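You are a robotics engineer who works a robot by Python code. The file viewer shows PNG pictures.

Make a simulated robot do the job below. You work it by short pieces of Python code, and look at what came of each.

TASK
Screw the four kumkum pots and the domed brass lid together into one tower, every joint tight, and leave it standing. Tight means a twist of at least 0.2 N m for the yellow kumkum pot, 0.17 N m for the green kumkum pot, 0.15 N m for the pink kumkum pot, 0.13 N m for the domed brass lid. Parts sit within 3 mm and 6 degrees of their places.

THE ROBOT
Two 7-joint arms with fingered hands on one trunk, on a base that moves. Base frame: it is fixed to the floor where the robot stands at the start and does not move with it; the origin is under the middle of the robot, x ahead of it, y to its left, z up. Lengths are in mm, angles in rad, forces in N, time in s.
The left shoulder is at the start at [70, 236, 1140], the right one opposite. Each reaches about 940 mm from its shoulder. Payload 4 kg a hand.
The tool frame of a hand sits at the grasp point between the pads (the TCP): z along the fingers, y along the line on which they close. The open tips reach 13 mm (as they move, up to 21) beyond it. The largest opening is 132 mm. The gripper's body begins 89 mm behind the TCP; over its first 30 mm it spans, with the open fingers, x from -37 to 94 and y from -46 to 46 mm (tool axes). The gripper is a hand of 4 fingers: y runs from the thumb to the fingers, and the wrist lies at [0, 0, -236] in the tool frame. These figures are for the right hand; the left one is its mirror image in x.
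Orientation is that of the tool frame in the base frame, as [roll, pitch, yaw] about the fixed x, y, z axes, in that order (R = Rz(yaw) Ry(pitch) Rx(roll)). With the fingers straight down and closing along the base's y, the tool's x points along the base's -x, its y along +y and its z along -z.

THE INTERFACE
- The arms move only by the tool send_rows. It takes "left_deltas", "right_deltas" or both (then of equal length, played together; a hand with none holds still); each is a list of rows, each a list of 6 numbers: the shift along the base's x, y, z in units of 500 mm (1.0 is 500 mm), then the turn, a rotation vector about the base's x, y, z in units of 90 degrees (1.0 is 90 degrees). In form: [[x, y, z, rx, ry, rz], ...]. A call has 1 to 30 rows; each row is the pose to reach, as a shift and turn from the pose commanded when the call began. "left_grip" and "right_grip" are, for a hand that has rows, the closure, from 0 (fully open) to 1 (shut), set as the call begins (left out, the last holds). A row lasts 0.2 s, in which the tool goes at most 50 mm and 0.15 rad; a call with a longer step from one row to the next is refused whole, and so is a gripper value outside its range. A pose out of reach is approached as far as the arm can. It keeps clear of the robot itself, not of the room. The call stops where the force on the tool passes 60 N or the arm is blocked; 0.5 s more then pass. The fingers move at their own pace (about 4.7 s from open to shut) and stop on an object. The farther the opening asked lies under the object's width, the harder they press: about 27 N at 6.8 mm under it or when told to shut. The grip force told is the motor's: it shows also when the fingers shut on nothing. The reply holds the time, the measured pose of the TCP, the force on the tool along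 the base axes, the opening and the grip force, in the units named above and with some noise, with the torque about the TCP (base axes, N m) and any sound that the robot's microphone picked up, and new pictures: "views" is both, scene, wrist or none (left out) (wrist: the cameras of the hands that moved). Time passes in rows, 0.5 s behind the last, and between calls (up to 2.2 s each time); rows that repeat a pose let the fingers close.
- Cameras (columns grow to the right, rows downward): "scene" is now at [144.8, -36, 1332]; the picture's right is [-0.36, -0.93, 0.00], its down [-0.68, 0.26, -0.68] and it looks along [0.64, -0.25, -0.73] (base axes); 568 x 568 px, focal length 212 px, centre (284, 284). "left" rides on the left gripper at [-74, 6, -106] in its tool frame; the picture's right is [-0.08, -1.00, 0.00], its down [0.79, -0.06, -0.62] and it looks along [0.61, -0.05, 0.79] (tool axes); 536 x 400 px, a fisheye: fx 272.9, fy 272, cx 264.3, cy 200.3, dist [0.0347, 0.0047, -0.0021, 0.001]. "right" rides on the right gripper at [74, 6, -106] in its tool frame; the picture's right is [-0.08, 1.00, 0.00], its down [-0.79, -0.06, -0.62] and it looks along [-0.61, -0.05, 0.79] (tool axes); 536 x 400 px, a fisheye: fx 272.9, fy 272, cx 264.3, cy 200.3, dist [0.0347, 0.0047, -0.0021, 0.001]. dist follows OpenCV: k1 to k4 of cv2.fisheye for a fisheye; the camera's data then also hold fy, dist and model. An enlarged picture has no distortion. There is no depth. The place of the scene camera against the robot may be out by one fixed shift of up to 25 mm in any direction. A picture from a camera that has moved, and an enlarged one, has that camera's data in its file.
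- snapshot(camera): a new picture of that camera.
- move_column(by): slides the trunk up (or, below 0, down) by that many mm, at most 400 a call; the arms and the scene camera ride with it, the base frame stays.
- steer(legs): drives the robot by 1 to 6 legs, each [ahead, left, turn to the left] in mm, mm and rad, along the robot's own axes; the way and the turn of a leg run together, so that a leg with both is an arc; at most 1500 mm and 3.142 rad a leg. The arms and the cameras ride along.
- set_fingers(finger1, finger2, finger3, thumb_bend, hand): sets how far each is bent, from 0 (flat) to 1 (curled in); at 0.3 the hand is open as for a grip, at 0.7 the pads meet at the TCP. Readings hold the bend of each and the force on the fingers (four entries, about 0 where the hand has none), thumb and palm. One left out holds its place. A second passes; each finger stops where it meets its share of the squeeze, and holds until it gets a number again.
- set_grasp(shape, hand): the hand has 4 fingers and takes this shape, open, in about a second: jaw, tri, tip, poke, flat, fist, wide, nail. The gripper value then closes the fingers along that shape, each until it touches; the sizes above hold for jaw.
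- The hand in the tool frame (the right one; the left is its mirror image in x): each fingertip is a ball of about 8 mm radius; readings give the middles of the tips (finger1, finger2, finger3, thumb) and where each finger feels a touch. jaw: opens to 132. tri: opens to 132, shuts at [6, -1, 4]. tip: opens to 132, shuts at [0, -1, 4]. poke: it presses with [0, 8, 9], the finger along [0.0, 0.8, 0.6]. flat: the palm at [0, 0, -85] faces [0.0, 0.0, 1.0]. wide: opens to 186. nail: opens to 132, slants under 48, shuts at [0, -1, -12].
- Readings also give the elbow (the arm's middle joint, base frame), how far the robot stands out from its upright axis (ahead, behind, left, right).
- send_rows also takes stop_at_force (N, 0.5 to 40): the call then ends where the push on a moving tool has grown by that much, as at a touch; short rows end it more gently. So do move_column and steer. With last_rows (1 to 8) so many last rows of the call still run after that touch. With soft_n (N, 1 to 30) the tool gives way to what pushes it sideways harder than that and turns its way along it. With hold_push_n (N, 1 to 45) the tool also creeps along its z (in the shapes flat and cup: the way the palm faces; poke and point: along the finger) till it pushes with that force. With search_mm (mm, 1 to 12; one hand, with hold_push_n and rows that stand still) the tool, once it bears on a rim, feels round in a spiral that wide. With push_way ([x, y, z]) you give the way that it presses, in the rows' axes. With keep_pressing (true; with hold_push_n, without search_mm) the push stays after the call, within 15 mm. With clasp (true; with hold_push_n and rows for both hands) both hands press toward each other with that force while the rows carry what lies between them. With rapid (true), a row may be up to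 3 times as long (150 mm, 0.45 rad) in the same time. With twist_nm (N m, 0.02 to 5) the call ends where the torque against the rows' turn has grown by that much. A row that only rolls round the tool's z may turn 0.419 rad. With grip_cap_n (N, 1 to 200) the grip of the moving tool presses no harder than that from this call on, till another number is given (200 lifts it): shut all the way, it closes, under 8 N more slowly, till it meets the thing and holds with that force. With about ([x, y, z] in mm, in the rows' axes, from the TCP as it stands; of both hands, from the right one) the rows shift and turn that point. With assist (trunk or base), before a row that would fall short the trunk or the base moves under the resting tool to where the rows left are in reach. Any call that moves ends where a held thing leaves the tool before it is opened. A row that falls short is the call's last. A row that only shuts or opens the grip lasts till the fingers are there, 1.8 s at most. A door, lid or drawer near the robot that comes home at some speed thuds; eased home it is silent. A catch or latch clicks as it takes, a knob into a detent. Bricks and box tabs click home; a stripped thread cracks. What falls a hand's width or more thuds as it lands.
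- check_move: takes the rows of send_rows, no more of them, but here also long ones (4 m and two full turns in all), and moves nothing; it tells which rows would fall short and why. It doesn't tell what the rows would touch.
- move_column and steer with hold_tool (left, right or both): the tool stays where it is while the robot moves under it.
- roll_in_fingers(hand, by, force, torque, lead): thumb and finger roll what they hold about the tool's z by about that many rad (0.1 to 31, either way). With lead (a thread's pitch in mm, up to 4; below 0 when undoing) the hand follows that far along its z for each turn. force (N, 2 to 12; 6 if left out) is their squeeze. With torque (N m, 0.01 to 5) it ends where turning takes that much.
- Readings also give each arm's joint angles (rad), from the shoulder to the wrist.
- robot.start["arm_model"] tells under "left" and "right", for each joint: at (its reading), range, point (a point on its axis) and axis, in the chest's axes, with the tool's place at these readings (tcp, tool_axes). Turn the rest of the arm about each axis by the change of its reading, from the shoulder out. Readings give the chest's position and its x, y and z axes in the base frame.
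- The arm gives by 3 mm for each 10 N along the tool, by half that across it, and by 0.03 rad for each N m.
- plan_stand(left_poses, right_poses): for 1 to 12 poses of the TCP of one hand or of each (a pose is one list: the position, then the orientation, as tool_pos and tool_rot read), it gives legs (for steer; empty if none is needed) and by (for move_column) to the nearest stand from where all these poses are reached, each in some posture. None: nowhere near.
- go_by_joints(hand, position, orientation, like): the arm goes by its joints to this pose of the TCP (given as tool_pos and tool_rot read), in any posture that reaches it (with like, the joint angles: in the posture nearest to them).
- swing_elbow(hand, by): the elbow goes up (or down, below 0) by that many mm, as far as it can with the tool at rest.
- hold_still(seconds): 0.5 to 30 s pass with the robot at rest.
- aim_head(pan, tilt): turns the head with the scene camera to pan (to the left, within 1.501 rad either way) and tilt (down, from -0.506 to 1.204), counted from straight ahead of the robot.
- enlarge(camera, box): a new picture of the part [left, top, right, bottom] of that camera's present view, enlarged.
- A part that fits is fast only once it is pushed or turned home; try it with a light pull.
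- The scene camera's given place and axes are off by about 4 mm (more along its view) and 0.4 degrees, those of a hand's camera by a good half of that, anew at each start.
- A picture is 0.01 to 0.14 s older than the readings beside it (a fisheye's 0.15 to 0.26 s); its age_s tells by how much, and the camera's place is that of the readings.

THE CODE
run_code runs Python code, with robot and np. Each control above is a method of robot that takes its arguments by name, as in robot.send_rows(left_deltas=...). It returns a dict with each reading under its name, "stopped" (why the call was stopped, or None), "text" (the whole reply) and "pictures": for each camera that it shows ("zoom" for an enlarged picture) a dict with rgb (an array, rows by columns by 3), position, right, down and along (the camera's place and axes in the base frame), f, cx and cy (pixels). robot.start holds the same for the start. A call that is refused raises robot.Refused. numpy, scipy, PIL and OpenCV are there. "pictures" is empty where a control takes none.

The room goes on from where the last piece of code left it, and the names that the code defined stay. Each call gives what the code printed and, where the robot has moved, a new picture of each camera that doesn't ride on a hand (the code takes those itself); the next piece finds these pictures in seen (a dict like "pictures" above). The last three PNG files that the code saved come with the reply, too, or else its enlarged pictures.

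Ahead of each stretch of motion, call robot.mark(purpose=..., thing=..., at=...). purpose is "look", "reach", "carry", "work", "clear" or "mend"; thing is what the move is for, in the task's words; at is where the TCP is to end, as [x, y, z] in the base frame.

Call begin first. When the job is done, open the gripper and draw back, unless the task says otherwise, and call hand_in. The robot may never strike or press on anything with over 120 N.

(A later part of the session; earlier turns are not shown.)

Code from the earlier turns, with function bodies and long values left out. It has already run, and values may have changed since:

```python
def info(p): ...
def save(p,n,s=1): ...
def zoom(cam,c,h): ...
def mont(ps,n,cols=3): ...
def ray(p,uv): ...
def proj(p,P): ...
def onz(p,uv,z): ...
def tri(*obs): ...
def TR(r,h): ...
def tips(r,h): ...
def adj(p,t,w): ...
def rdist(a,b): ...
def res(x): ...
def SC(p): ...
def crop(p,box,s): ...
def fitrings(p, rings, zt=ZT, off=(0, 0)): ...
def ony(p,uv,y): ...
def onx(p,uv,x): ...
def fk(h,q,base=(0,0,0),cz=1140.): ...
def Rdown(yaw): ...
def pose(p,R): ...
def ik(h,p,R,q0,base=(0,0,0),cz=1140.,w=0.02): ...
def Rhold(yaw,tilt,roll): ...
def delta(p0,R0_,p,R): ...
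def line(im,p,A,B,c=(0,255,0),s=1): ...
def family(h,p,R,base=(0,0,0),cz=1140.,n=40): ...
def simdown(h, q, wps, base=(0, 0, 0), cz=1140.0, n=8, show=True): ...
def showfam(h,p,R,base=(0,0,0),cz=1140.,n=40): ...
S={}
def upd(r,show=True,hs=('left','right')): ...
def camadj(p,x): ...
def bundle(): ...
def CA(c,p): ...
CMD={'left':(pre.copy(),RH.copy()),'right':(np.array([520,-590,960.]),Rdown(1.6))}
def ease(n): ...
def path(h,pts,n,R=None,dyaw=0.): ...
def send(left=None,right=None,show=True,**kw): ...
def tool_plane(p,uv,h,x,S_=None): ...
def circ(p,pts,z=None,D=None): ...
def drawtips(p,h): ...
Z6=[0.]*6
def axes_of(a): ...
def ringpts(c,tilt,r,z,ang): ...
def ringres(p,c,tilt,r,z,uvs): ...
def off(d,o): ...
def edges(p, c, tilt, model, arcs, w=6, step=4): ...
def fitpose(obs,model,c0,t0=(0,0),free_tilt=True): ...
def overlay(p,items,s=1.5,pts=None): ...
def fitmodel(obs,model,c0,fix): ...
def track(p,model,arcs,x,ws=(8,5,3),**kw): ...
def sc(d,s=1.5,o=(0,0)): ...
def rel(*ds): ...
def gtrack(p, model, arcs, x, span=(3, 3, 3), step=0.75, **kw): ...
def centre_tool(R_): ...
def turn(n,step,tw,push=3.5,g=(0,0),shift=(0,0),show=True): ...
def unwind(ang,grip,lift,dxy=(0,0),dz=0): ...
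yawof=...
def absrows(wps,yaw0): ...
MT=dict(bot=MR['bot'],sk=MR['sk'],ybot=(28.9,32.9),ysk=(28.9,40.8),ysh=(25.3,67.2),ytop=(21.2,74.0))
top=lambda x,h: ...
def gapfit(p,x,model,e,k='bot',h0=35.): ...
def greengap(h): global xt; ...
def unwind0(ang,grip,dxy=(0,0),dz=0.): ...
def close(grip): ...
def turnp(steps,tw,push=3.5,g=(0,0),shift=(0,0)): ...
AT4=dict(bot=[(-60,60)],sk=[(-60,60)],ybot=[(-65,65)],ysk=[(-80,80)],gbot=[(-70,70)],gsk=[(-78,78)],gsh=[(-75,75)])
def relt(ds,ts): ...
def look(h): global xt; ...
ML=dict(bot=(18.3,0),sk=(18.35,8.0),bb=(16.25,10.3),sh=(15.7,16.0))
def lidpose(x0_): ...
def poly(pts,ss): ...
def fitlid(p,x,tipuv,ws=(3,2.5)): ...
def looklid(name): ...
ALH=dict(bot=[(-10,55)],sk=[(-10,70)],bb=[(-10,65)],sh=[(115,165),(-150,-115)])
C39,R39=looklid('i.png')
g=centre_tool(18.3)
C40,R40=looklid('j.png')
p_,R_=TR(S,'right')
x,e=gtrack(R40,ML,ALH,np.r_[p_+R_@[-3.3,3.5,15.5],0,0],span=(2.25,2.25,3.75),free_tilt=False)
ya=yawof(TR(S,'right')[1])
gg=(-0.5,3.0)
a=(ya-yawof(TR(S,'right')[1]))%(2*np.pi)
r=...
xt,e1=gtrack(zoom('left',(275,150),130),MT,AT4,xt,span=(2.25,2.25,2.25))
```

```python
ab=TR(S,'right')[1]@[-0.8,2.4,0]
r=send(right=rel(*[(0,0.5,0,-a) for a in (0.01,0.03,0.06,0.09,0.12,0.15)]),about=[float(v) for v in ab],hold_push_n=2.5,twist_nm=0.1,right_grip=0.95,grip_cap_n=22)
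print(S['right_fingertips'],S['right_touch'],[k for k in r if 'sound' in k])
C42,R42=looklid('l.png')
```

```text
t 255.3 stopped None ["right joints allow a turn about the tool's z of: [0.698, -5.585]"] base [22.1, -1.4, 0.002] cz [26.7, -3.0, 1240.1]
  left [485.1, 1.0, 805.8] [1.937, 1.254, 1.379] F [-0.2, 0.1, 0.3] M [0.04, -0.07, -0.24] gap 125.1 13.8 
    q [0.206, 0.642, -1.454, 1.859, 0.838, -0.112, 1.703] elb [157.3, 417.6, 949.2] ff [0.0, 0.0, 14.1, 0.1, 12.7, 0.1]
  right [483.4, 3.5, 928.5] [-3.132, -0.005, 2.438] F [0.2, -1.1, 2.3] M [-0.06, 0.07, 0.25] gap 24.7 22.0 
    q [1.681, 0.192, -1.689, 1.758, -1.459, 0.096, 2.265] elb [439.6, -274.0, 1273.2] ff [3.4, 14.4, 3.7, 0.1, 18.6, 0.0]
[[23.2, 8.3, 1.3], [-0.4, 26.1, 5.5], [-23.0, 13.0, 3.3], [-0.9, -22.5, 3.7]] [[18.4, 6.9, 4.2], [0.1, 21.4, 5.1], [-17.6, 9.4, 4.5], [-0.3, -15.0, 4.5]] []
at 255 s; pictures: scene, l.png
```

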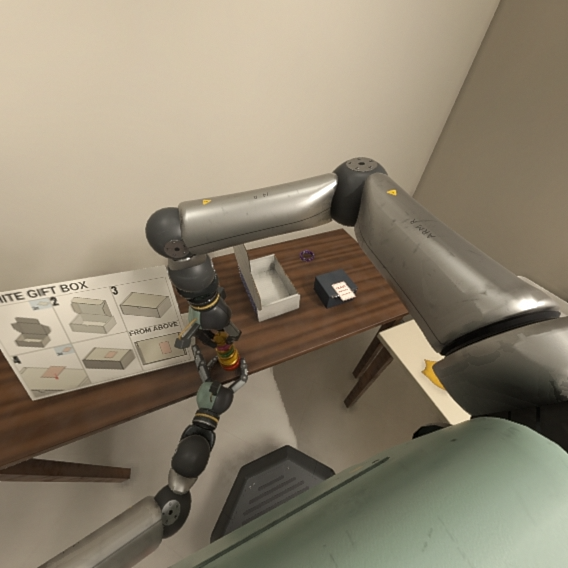

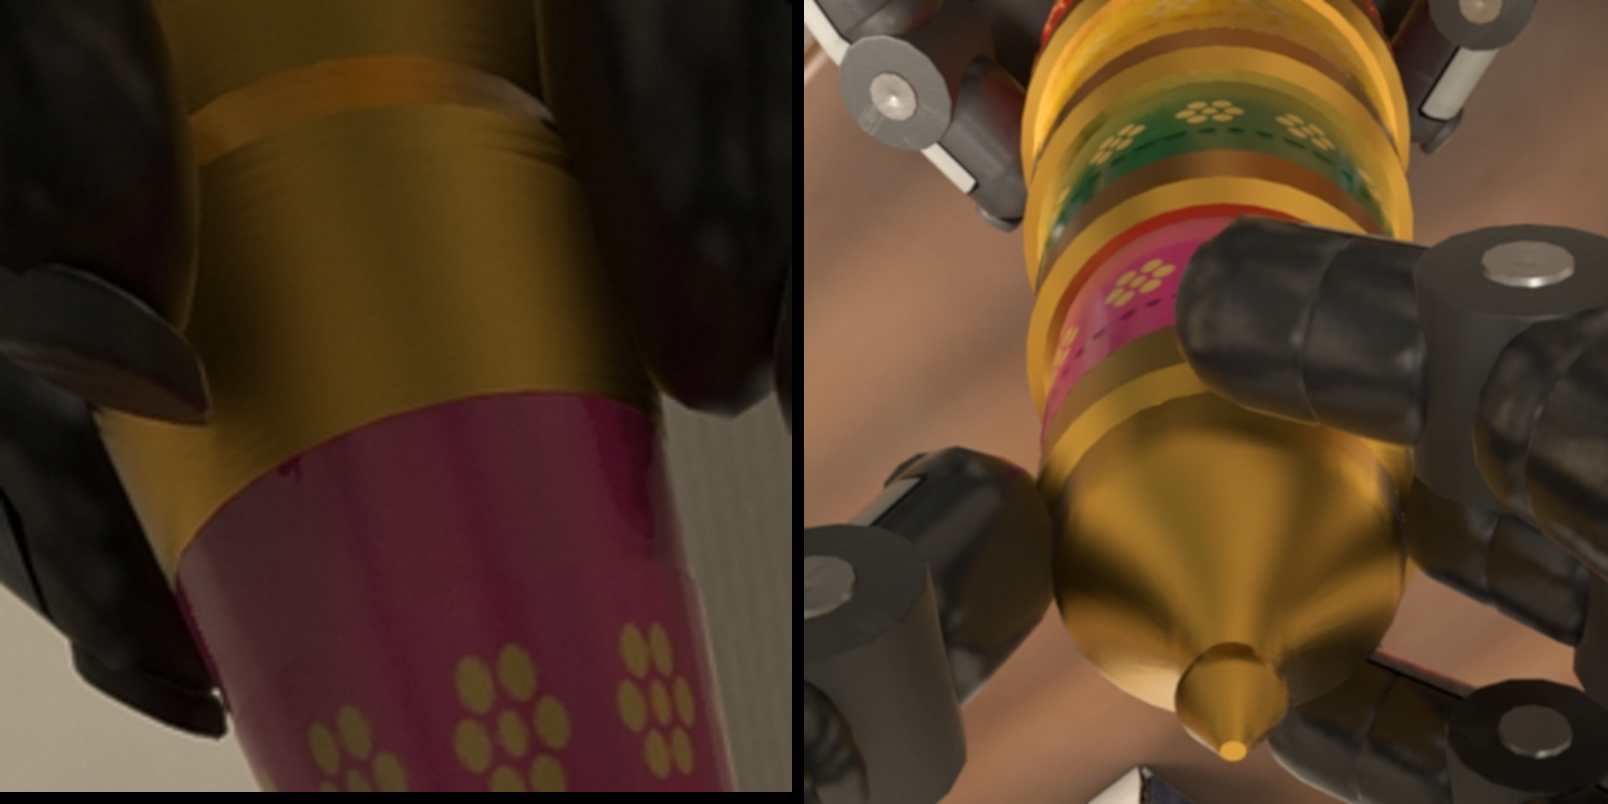

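```python
robot.mark(purpose='clear',thing='domed brass lid',at=[385,-30,1050])
p0=CMD['right'][0];y0=yawof(CMD['right'][1])
w=[(p0[0],p0[1],p0[2]+12,y0+.03),(p0[0],p0[1],p0[2]+36,y0+.1),(p0[0]-4,p0[1],p0[2]+64,y0+.2),(460,-4,1020,y0+.32),(425,-14,1038,y0+.44),(397,-25,1047,y0+.53),(385,-30,1050,y0+.57)]
r=send(right=[Z6]+absrows(w,y0),right_grip=0.52)
assert not r['stopped']
xt,e1=gtrack(zoom('left',(275,150),130),MT,AT4,xt,span=(2.25,2.25,2.25))
assert np.hypot(*xt[3:])<.04
robot.mark(purpose='clear',thing='red kumkum pot',at=[385,59,835])
r=upd(robot.set_fingers(hand='left',finger3=0.44,thumb_bend=0.44),hs=('left',));print(S['left_fingertips'])
if max(S['left_finger forces'])<.6:
    CMD['left']=TR(S,'left');pl_,Rl_=CMD['left']
    r=send(left=path('left',[pl_-50*Rl_[:,2]+[0,0,4],pl_-115*Rl_[:,2]+[0,0,18]],8))
Sf=robot.snapshot(camera='scene')['pictures']['scene']
Lf=zoom('left',(262,105),105)
mont([overlay(Lf,[]),overlay(zoom('scene',(226,347),26),[])],'m.png');save(zoom('scene',(265,300),135),'n.png',2)
```

```text
t 258.8 stopped None ["right joints allow a turn about the tool's z of: [0.873, -5.236]"] base [22.1, -1.4, 0.002] cz [26.4, -3.3, 1240.0]
  left [485.2, 0.8, 805.9] [1.94, 1.256, 1.385] F [-0.8, 0.3, 0.2] M [-0.01, -0.05, -0.03] gap 125.1 12.2 
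    q [0.204, 0.639, -1.452, 1.859, 0.843, -0.115, 1.7] elb [158.8, 415.3, 950.0] ff [0.0, 0.0, 12.4, 0.0, 13.3, 0.1]
  right [384.4, -30.5, 1049.6] [3.135, -0.001, 3.002] F [0.2, -0.4, 0.3] M [0.03, -0.01, -0.04] gap 63.2 0.0 
    q [2.164, 0.319, -1.735, 2.222, -1.232, 0.456, 2.077] elb [375.1, -317.5, 1426.7] ff [0.1, 0.0, 0.0, 0.0, 0.0, 0.0]
[489.975   1.601 777.118   0.007   0.004] 0.062
t 260.0 stopped None [] base [22.1, -1.4, 0.002] cz [27.6, -2.4, 1238.0]
  left [485.3, 0.9, 806.4] [1.942, 1.258, 1.387] F [0.2, 0.9, 0.3] M [-0.07, 0.05, 0.02] gap 139.9 0.8 
    q [0.204, 0.639, -1.452, 1.859, 0.841, -0.115, 1.702] elb [159.0, 414.4, 947.3] ff [0.1, 0.0, 0.1, 0.0, 1.0, 0.0]
[[-23.0, 104.9, -12.9], [0.3, 100.3, -11.5], [23.1, 51.0, 6.5], [-0.2, -49.2, 0.3]]
at 260 s; pictures: scene, m.png, n.png
```

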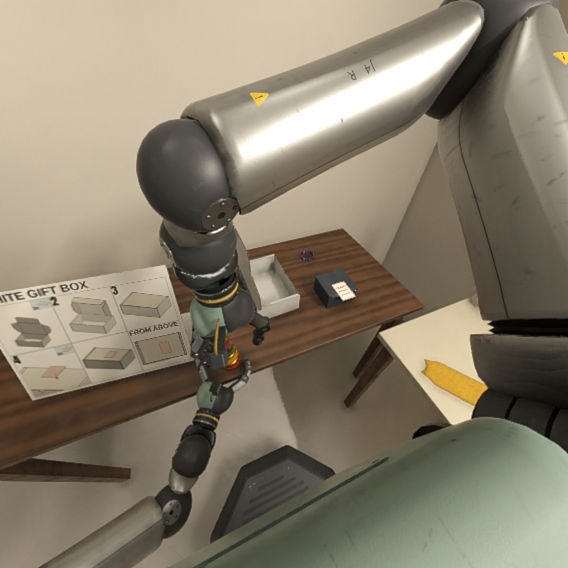

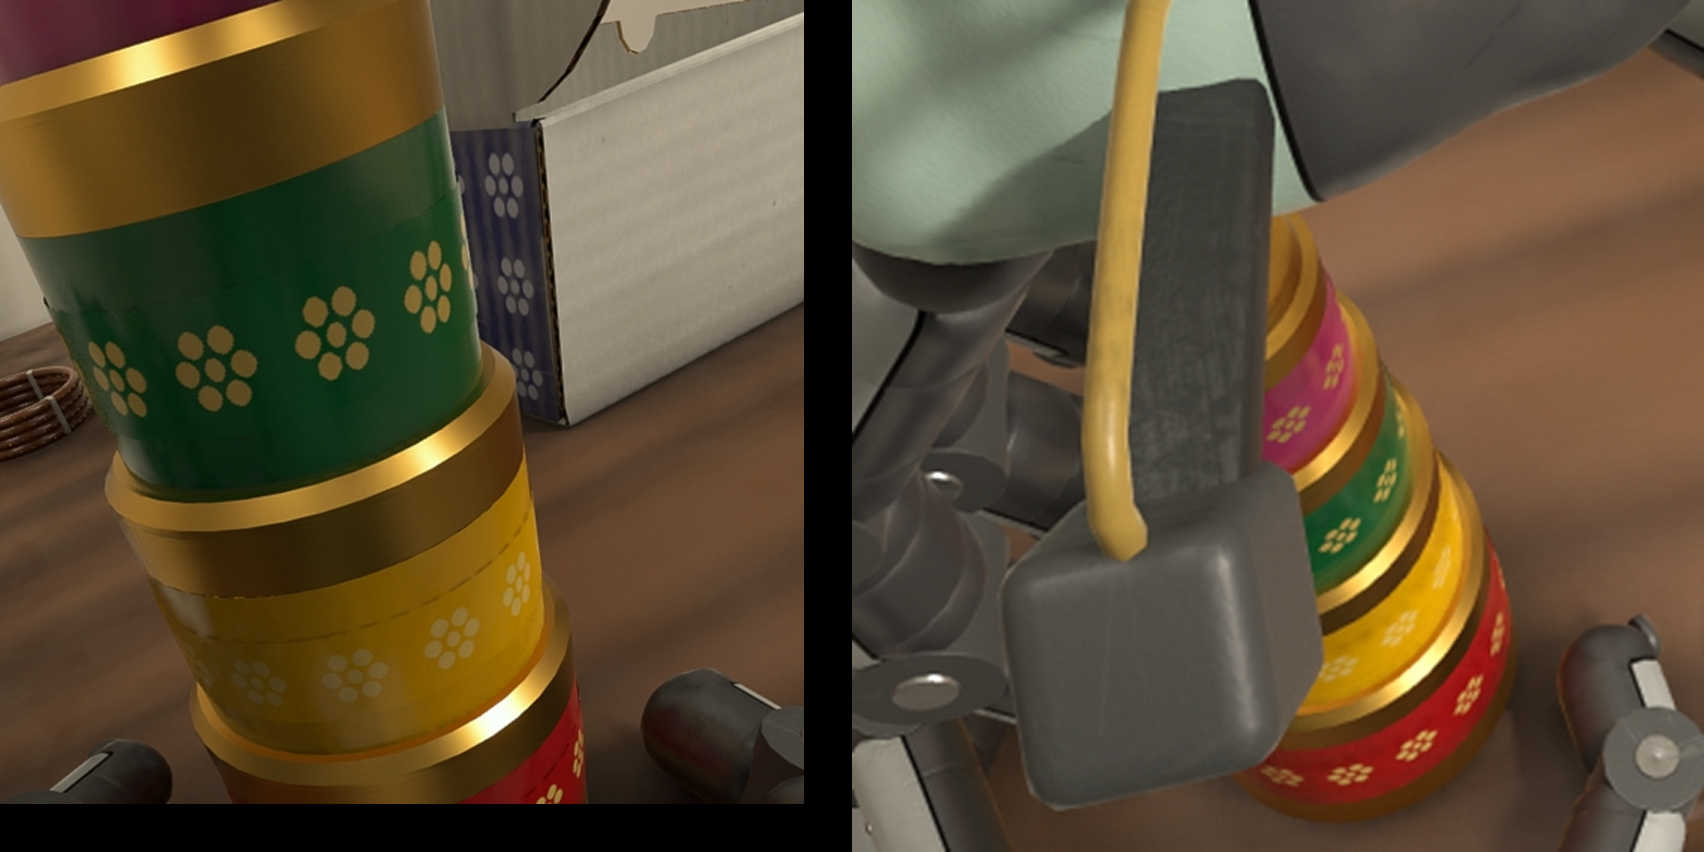

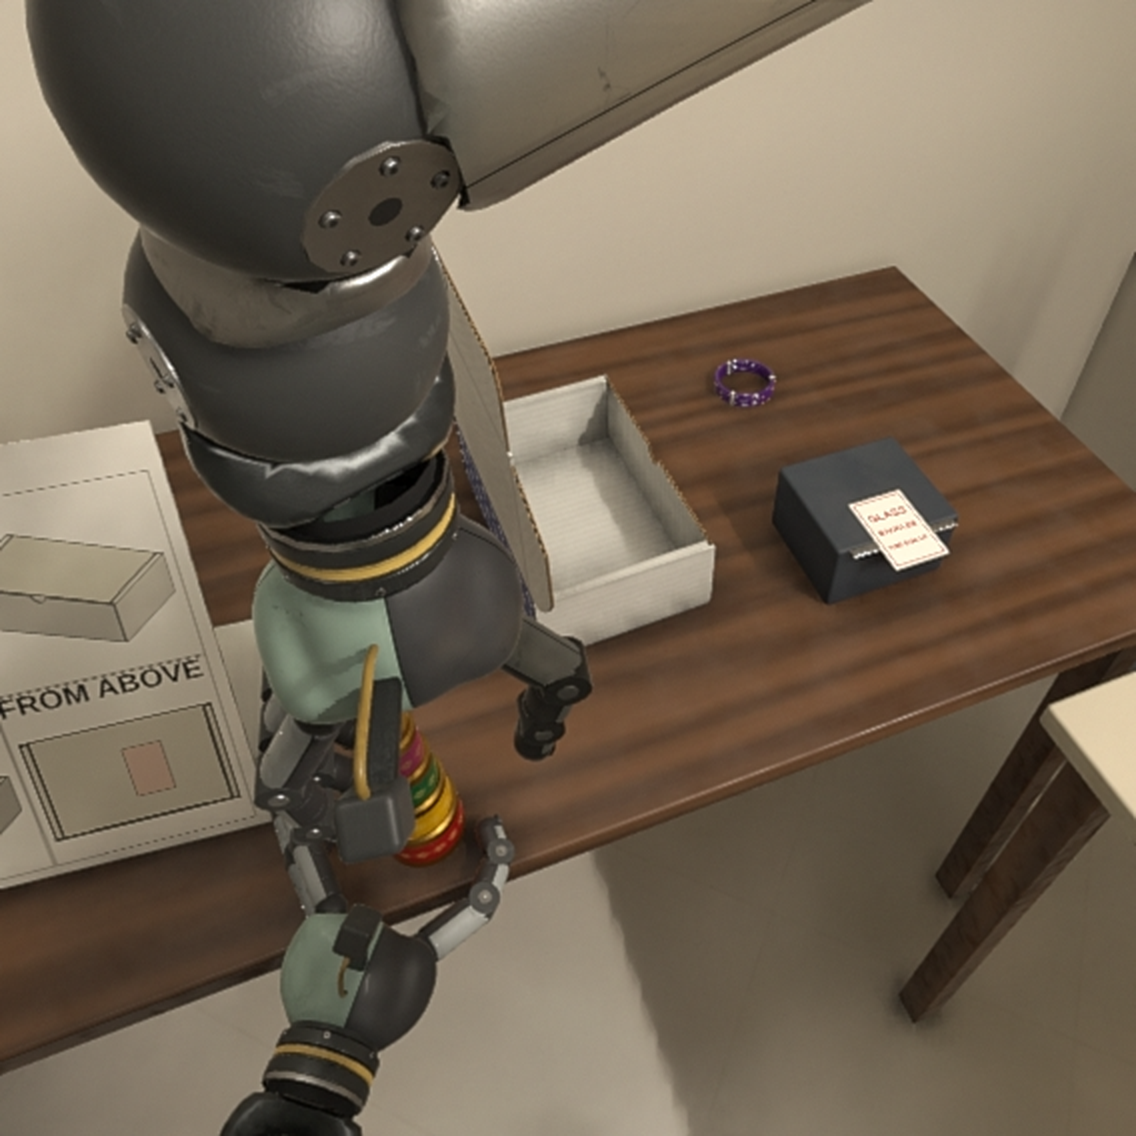

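```python
CMD['left']=TR(S,'left');pl_,Rl_=CMD['left']
print([None if t is None else (pl_+Rl_@t).round() for t in (S.get('left_touch') or [])])
lrows=path('left',[pl_-4*Rl_[:,2]+[0,0,7],pl_-50*Rl_[:,2]+[0,0,14],pl_-125*Rl_[:,2]+[0,0,30]],9)
c=robot.check_move(left_deltas=lrows)['text'];print(c)
if c.startswith('every'): r=send(left=lrows)
Lf=robot.enlarge(camera='left',box=[100,0,380,200])['pictures']['zoom'];Rf=robot.snapshot(camera='right')['pictures']['right']
uv=proj(Rf,[487,4,870])[0]
mont([overlay(Lf,[]),overlay(zoom('right',uv,65),[])],'o.png');mont([Rf,robot.snapshot(camera='left')['pictures']['left']],'p.png')
```

```text
[None, None, None, array([442., -39., 780.])]
every row is in reach
left fingertips at the last pose, as now bent (base frame): [[420.0, 149.0, 903.0], [421.0, 152.0, 880.0], [411.0, 110.0, 841.0], [354.0, 25.0, 835.0]]
t 262.2 stopped None ["left joints allow a turn about the tool's z of: [4.538, -1.396]"] base [22.1, -1.4, 0.002] cz [27.8, -1.1, 1238.4]
  left [380.2, 65.8, 851.4] [1.942, 1.258, 1.387] F [0.7, -1.0, 0.4] M [0.02, 0.02, 0.03] gap 140.2 0.1 
    q [0.019, 0.895, -1.543, 2.176, 0.998, 0.009, 1.541] elb [101.5, 482.6, 994.5] ff [0.0, 0.0, 0.1, 0.0, 0.0, 0.0]
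  right [384.5, -30.1, 1049.5] [3.135, -0.001, 3.002] F [0.1, -0.3, 0.3] M [-0.01, -0.01, 0.0] gap 63.2 0.3 
    q [2.164, 0.319, -1.737, 2.22, -1.232, 0.457, 2.075] elb [375.1, -317.5, 1426.7] ff [0.1, 0.0, 0.0, 0.1, 0.1, 0.0]
at 262 s; pictures: scene, o.png, p.png
```

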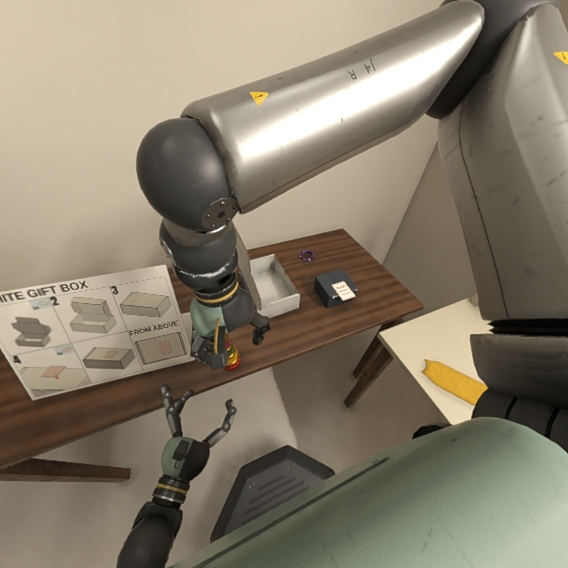

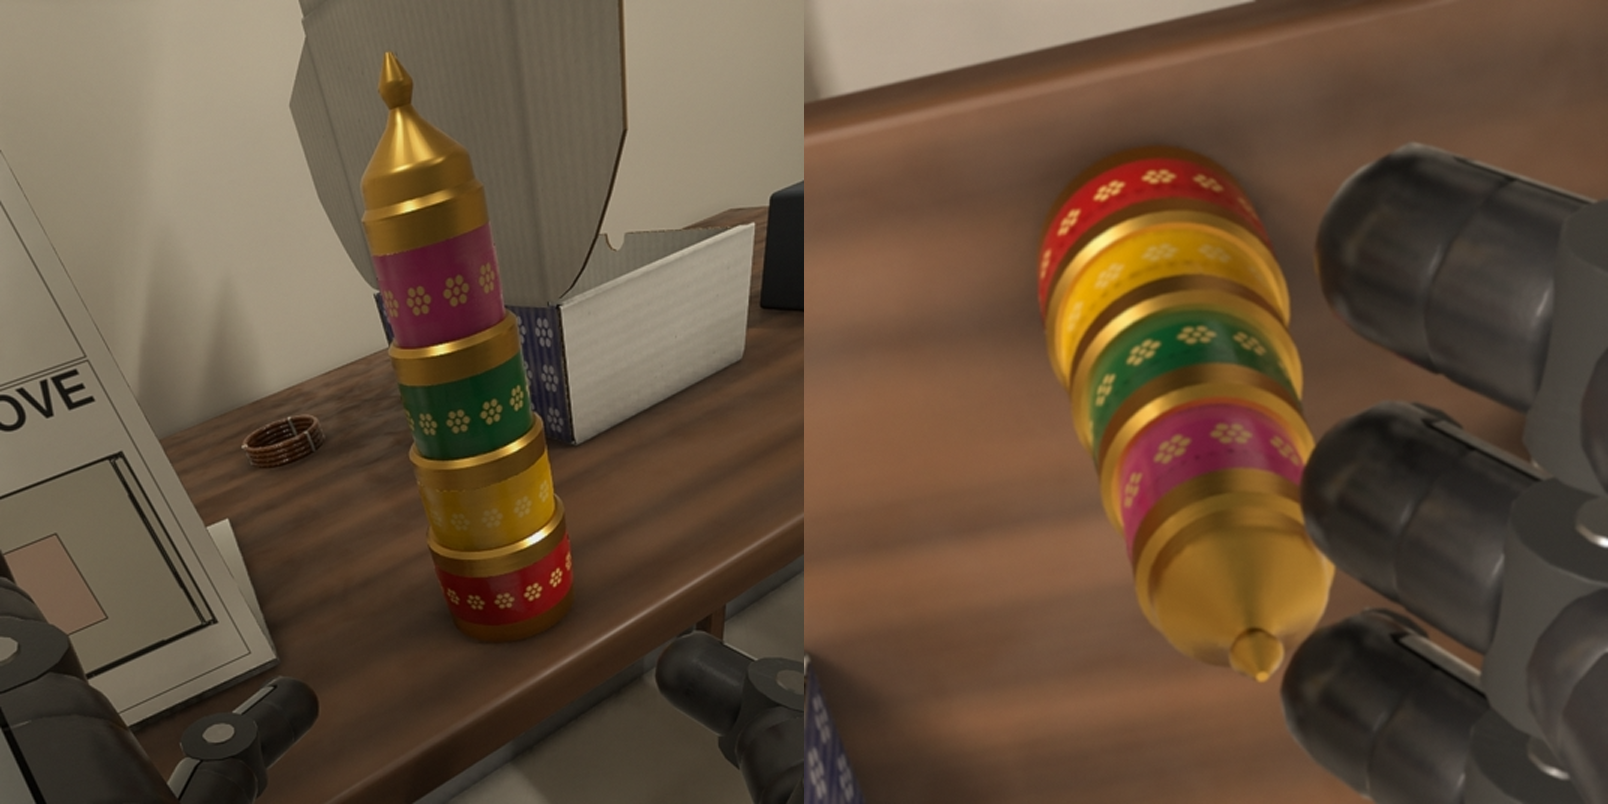

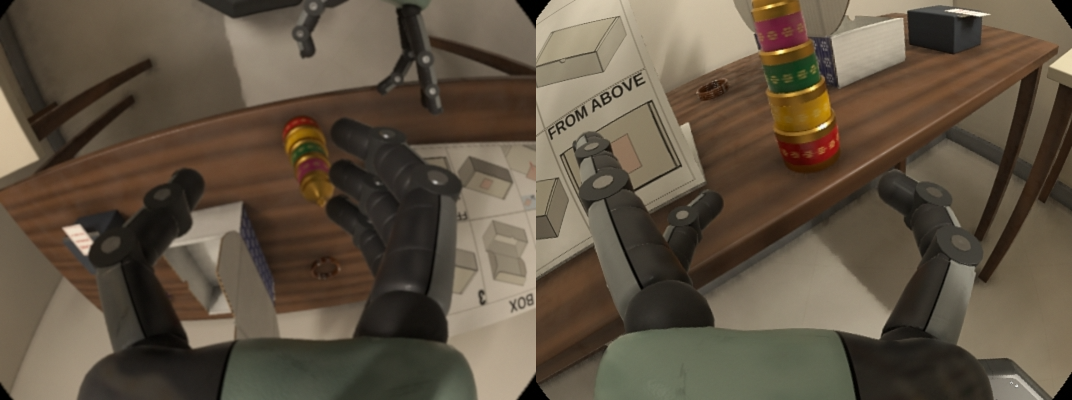

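Request:
hand_in()

```text
Handed in.
```

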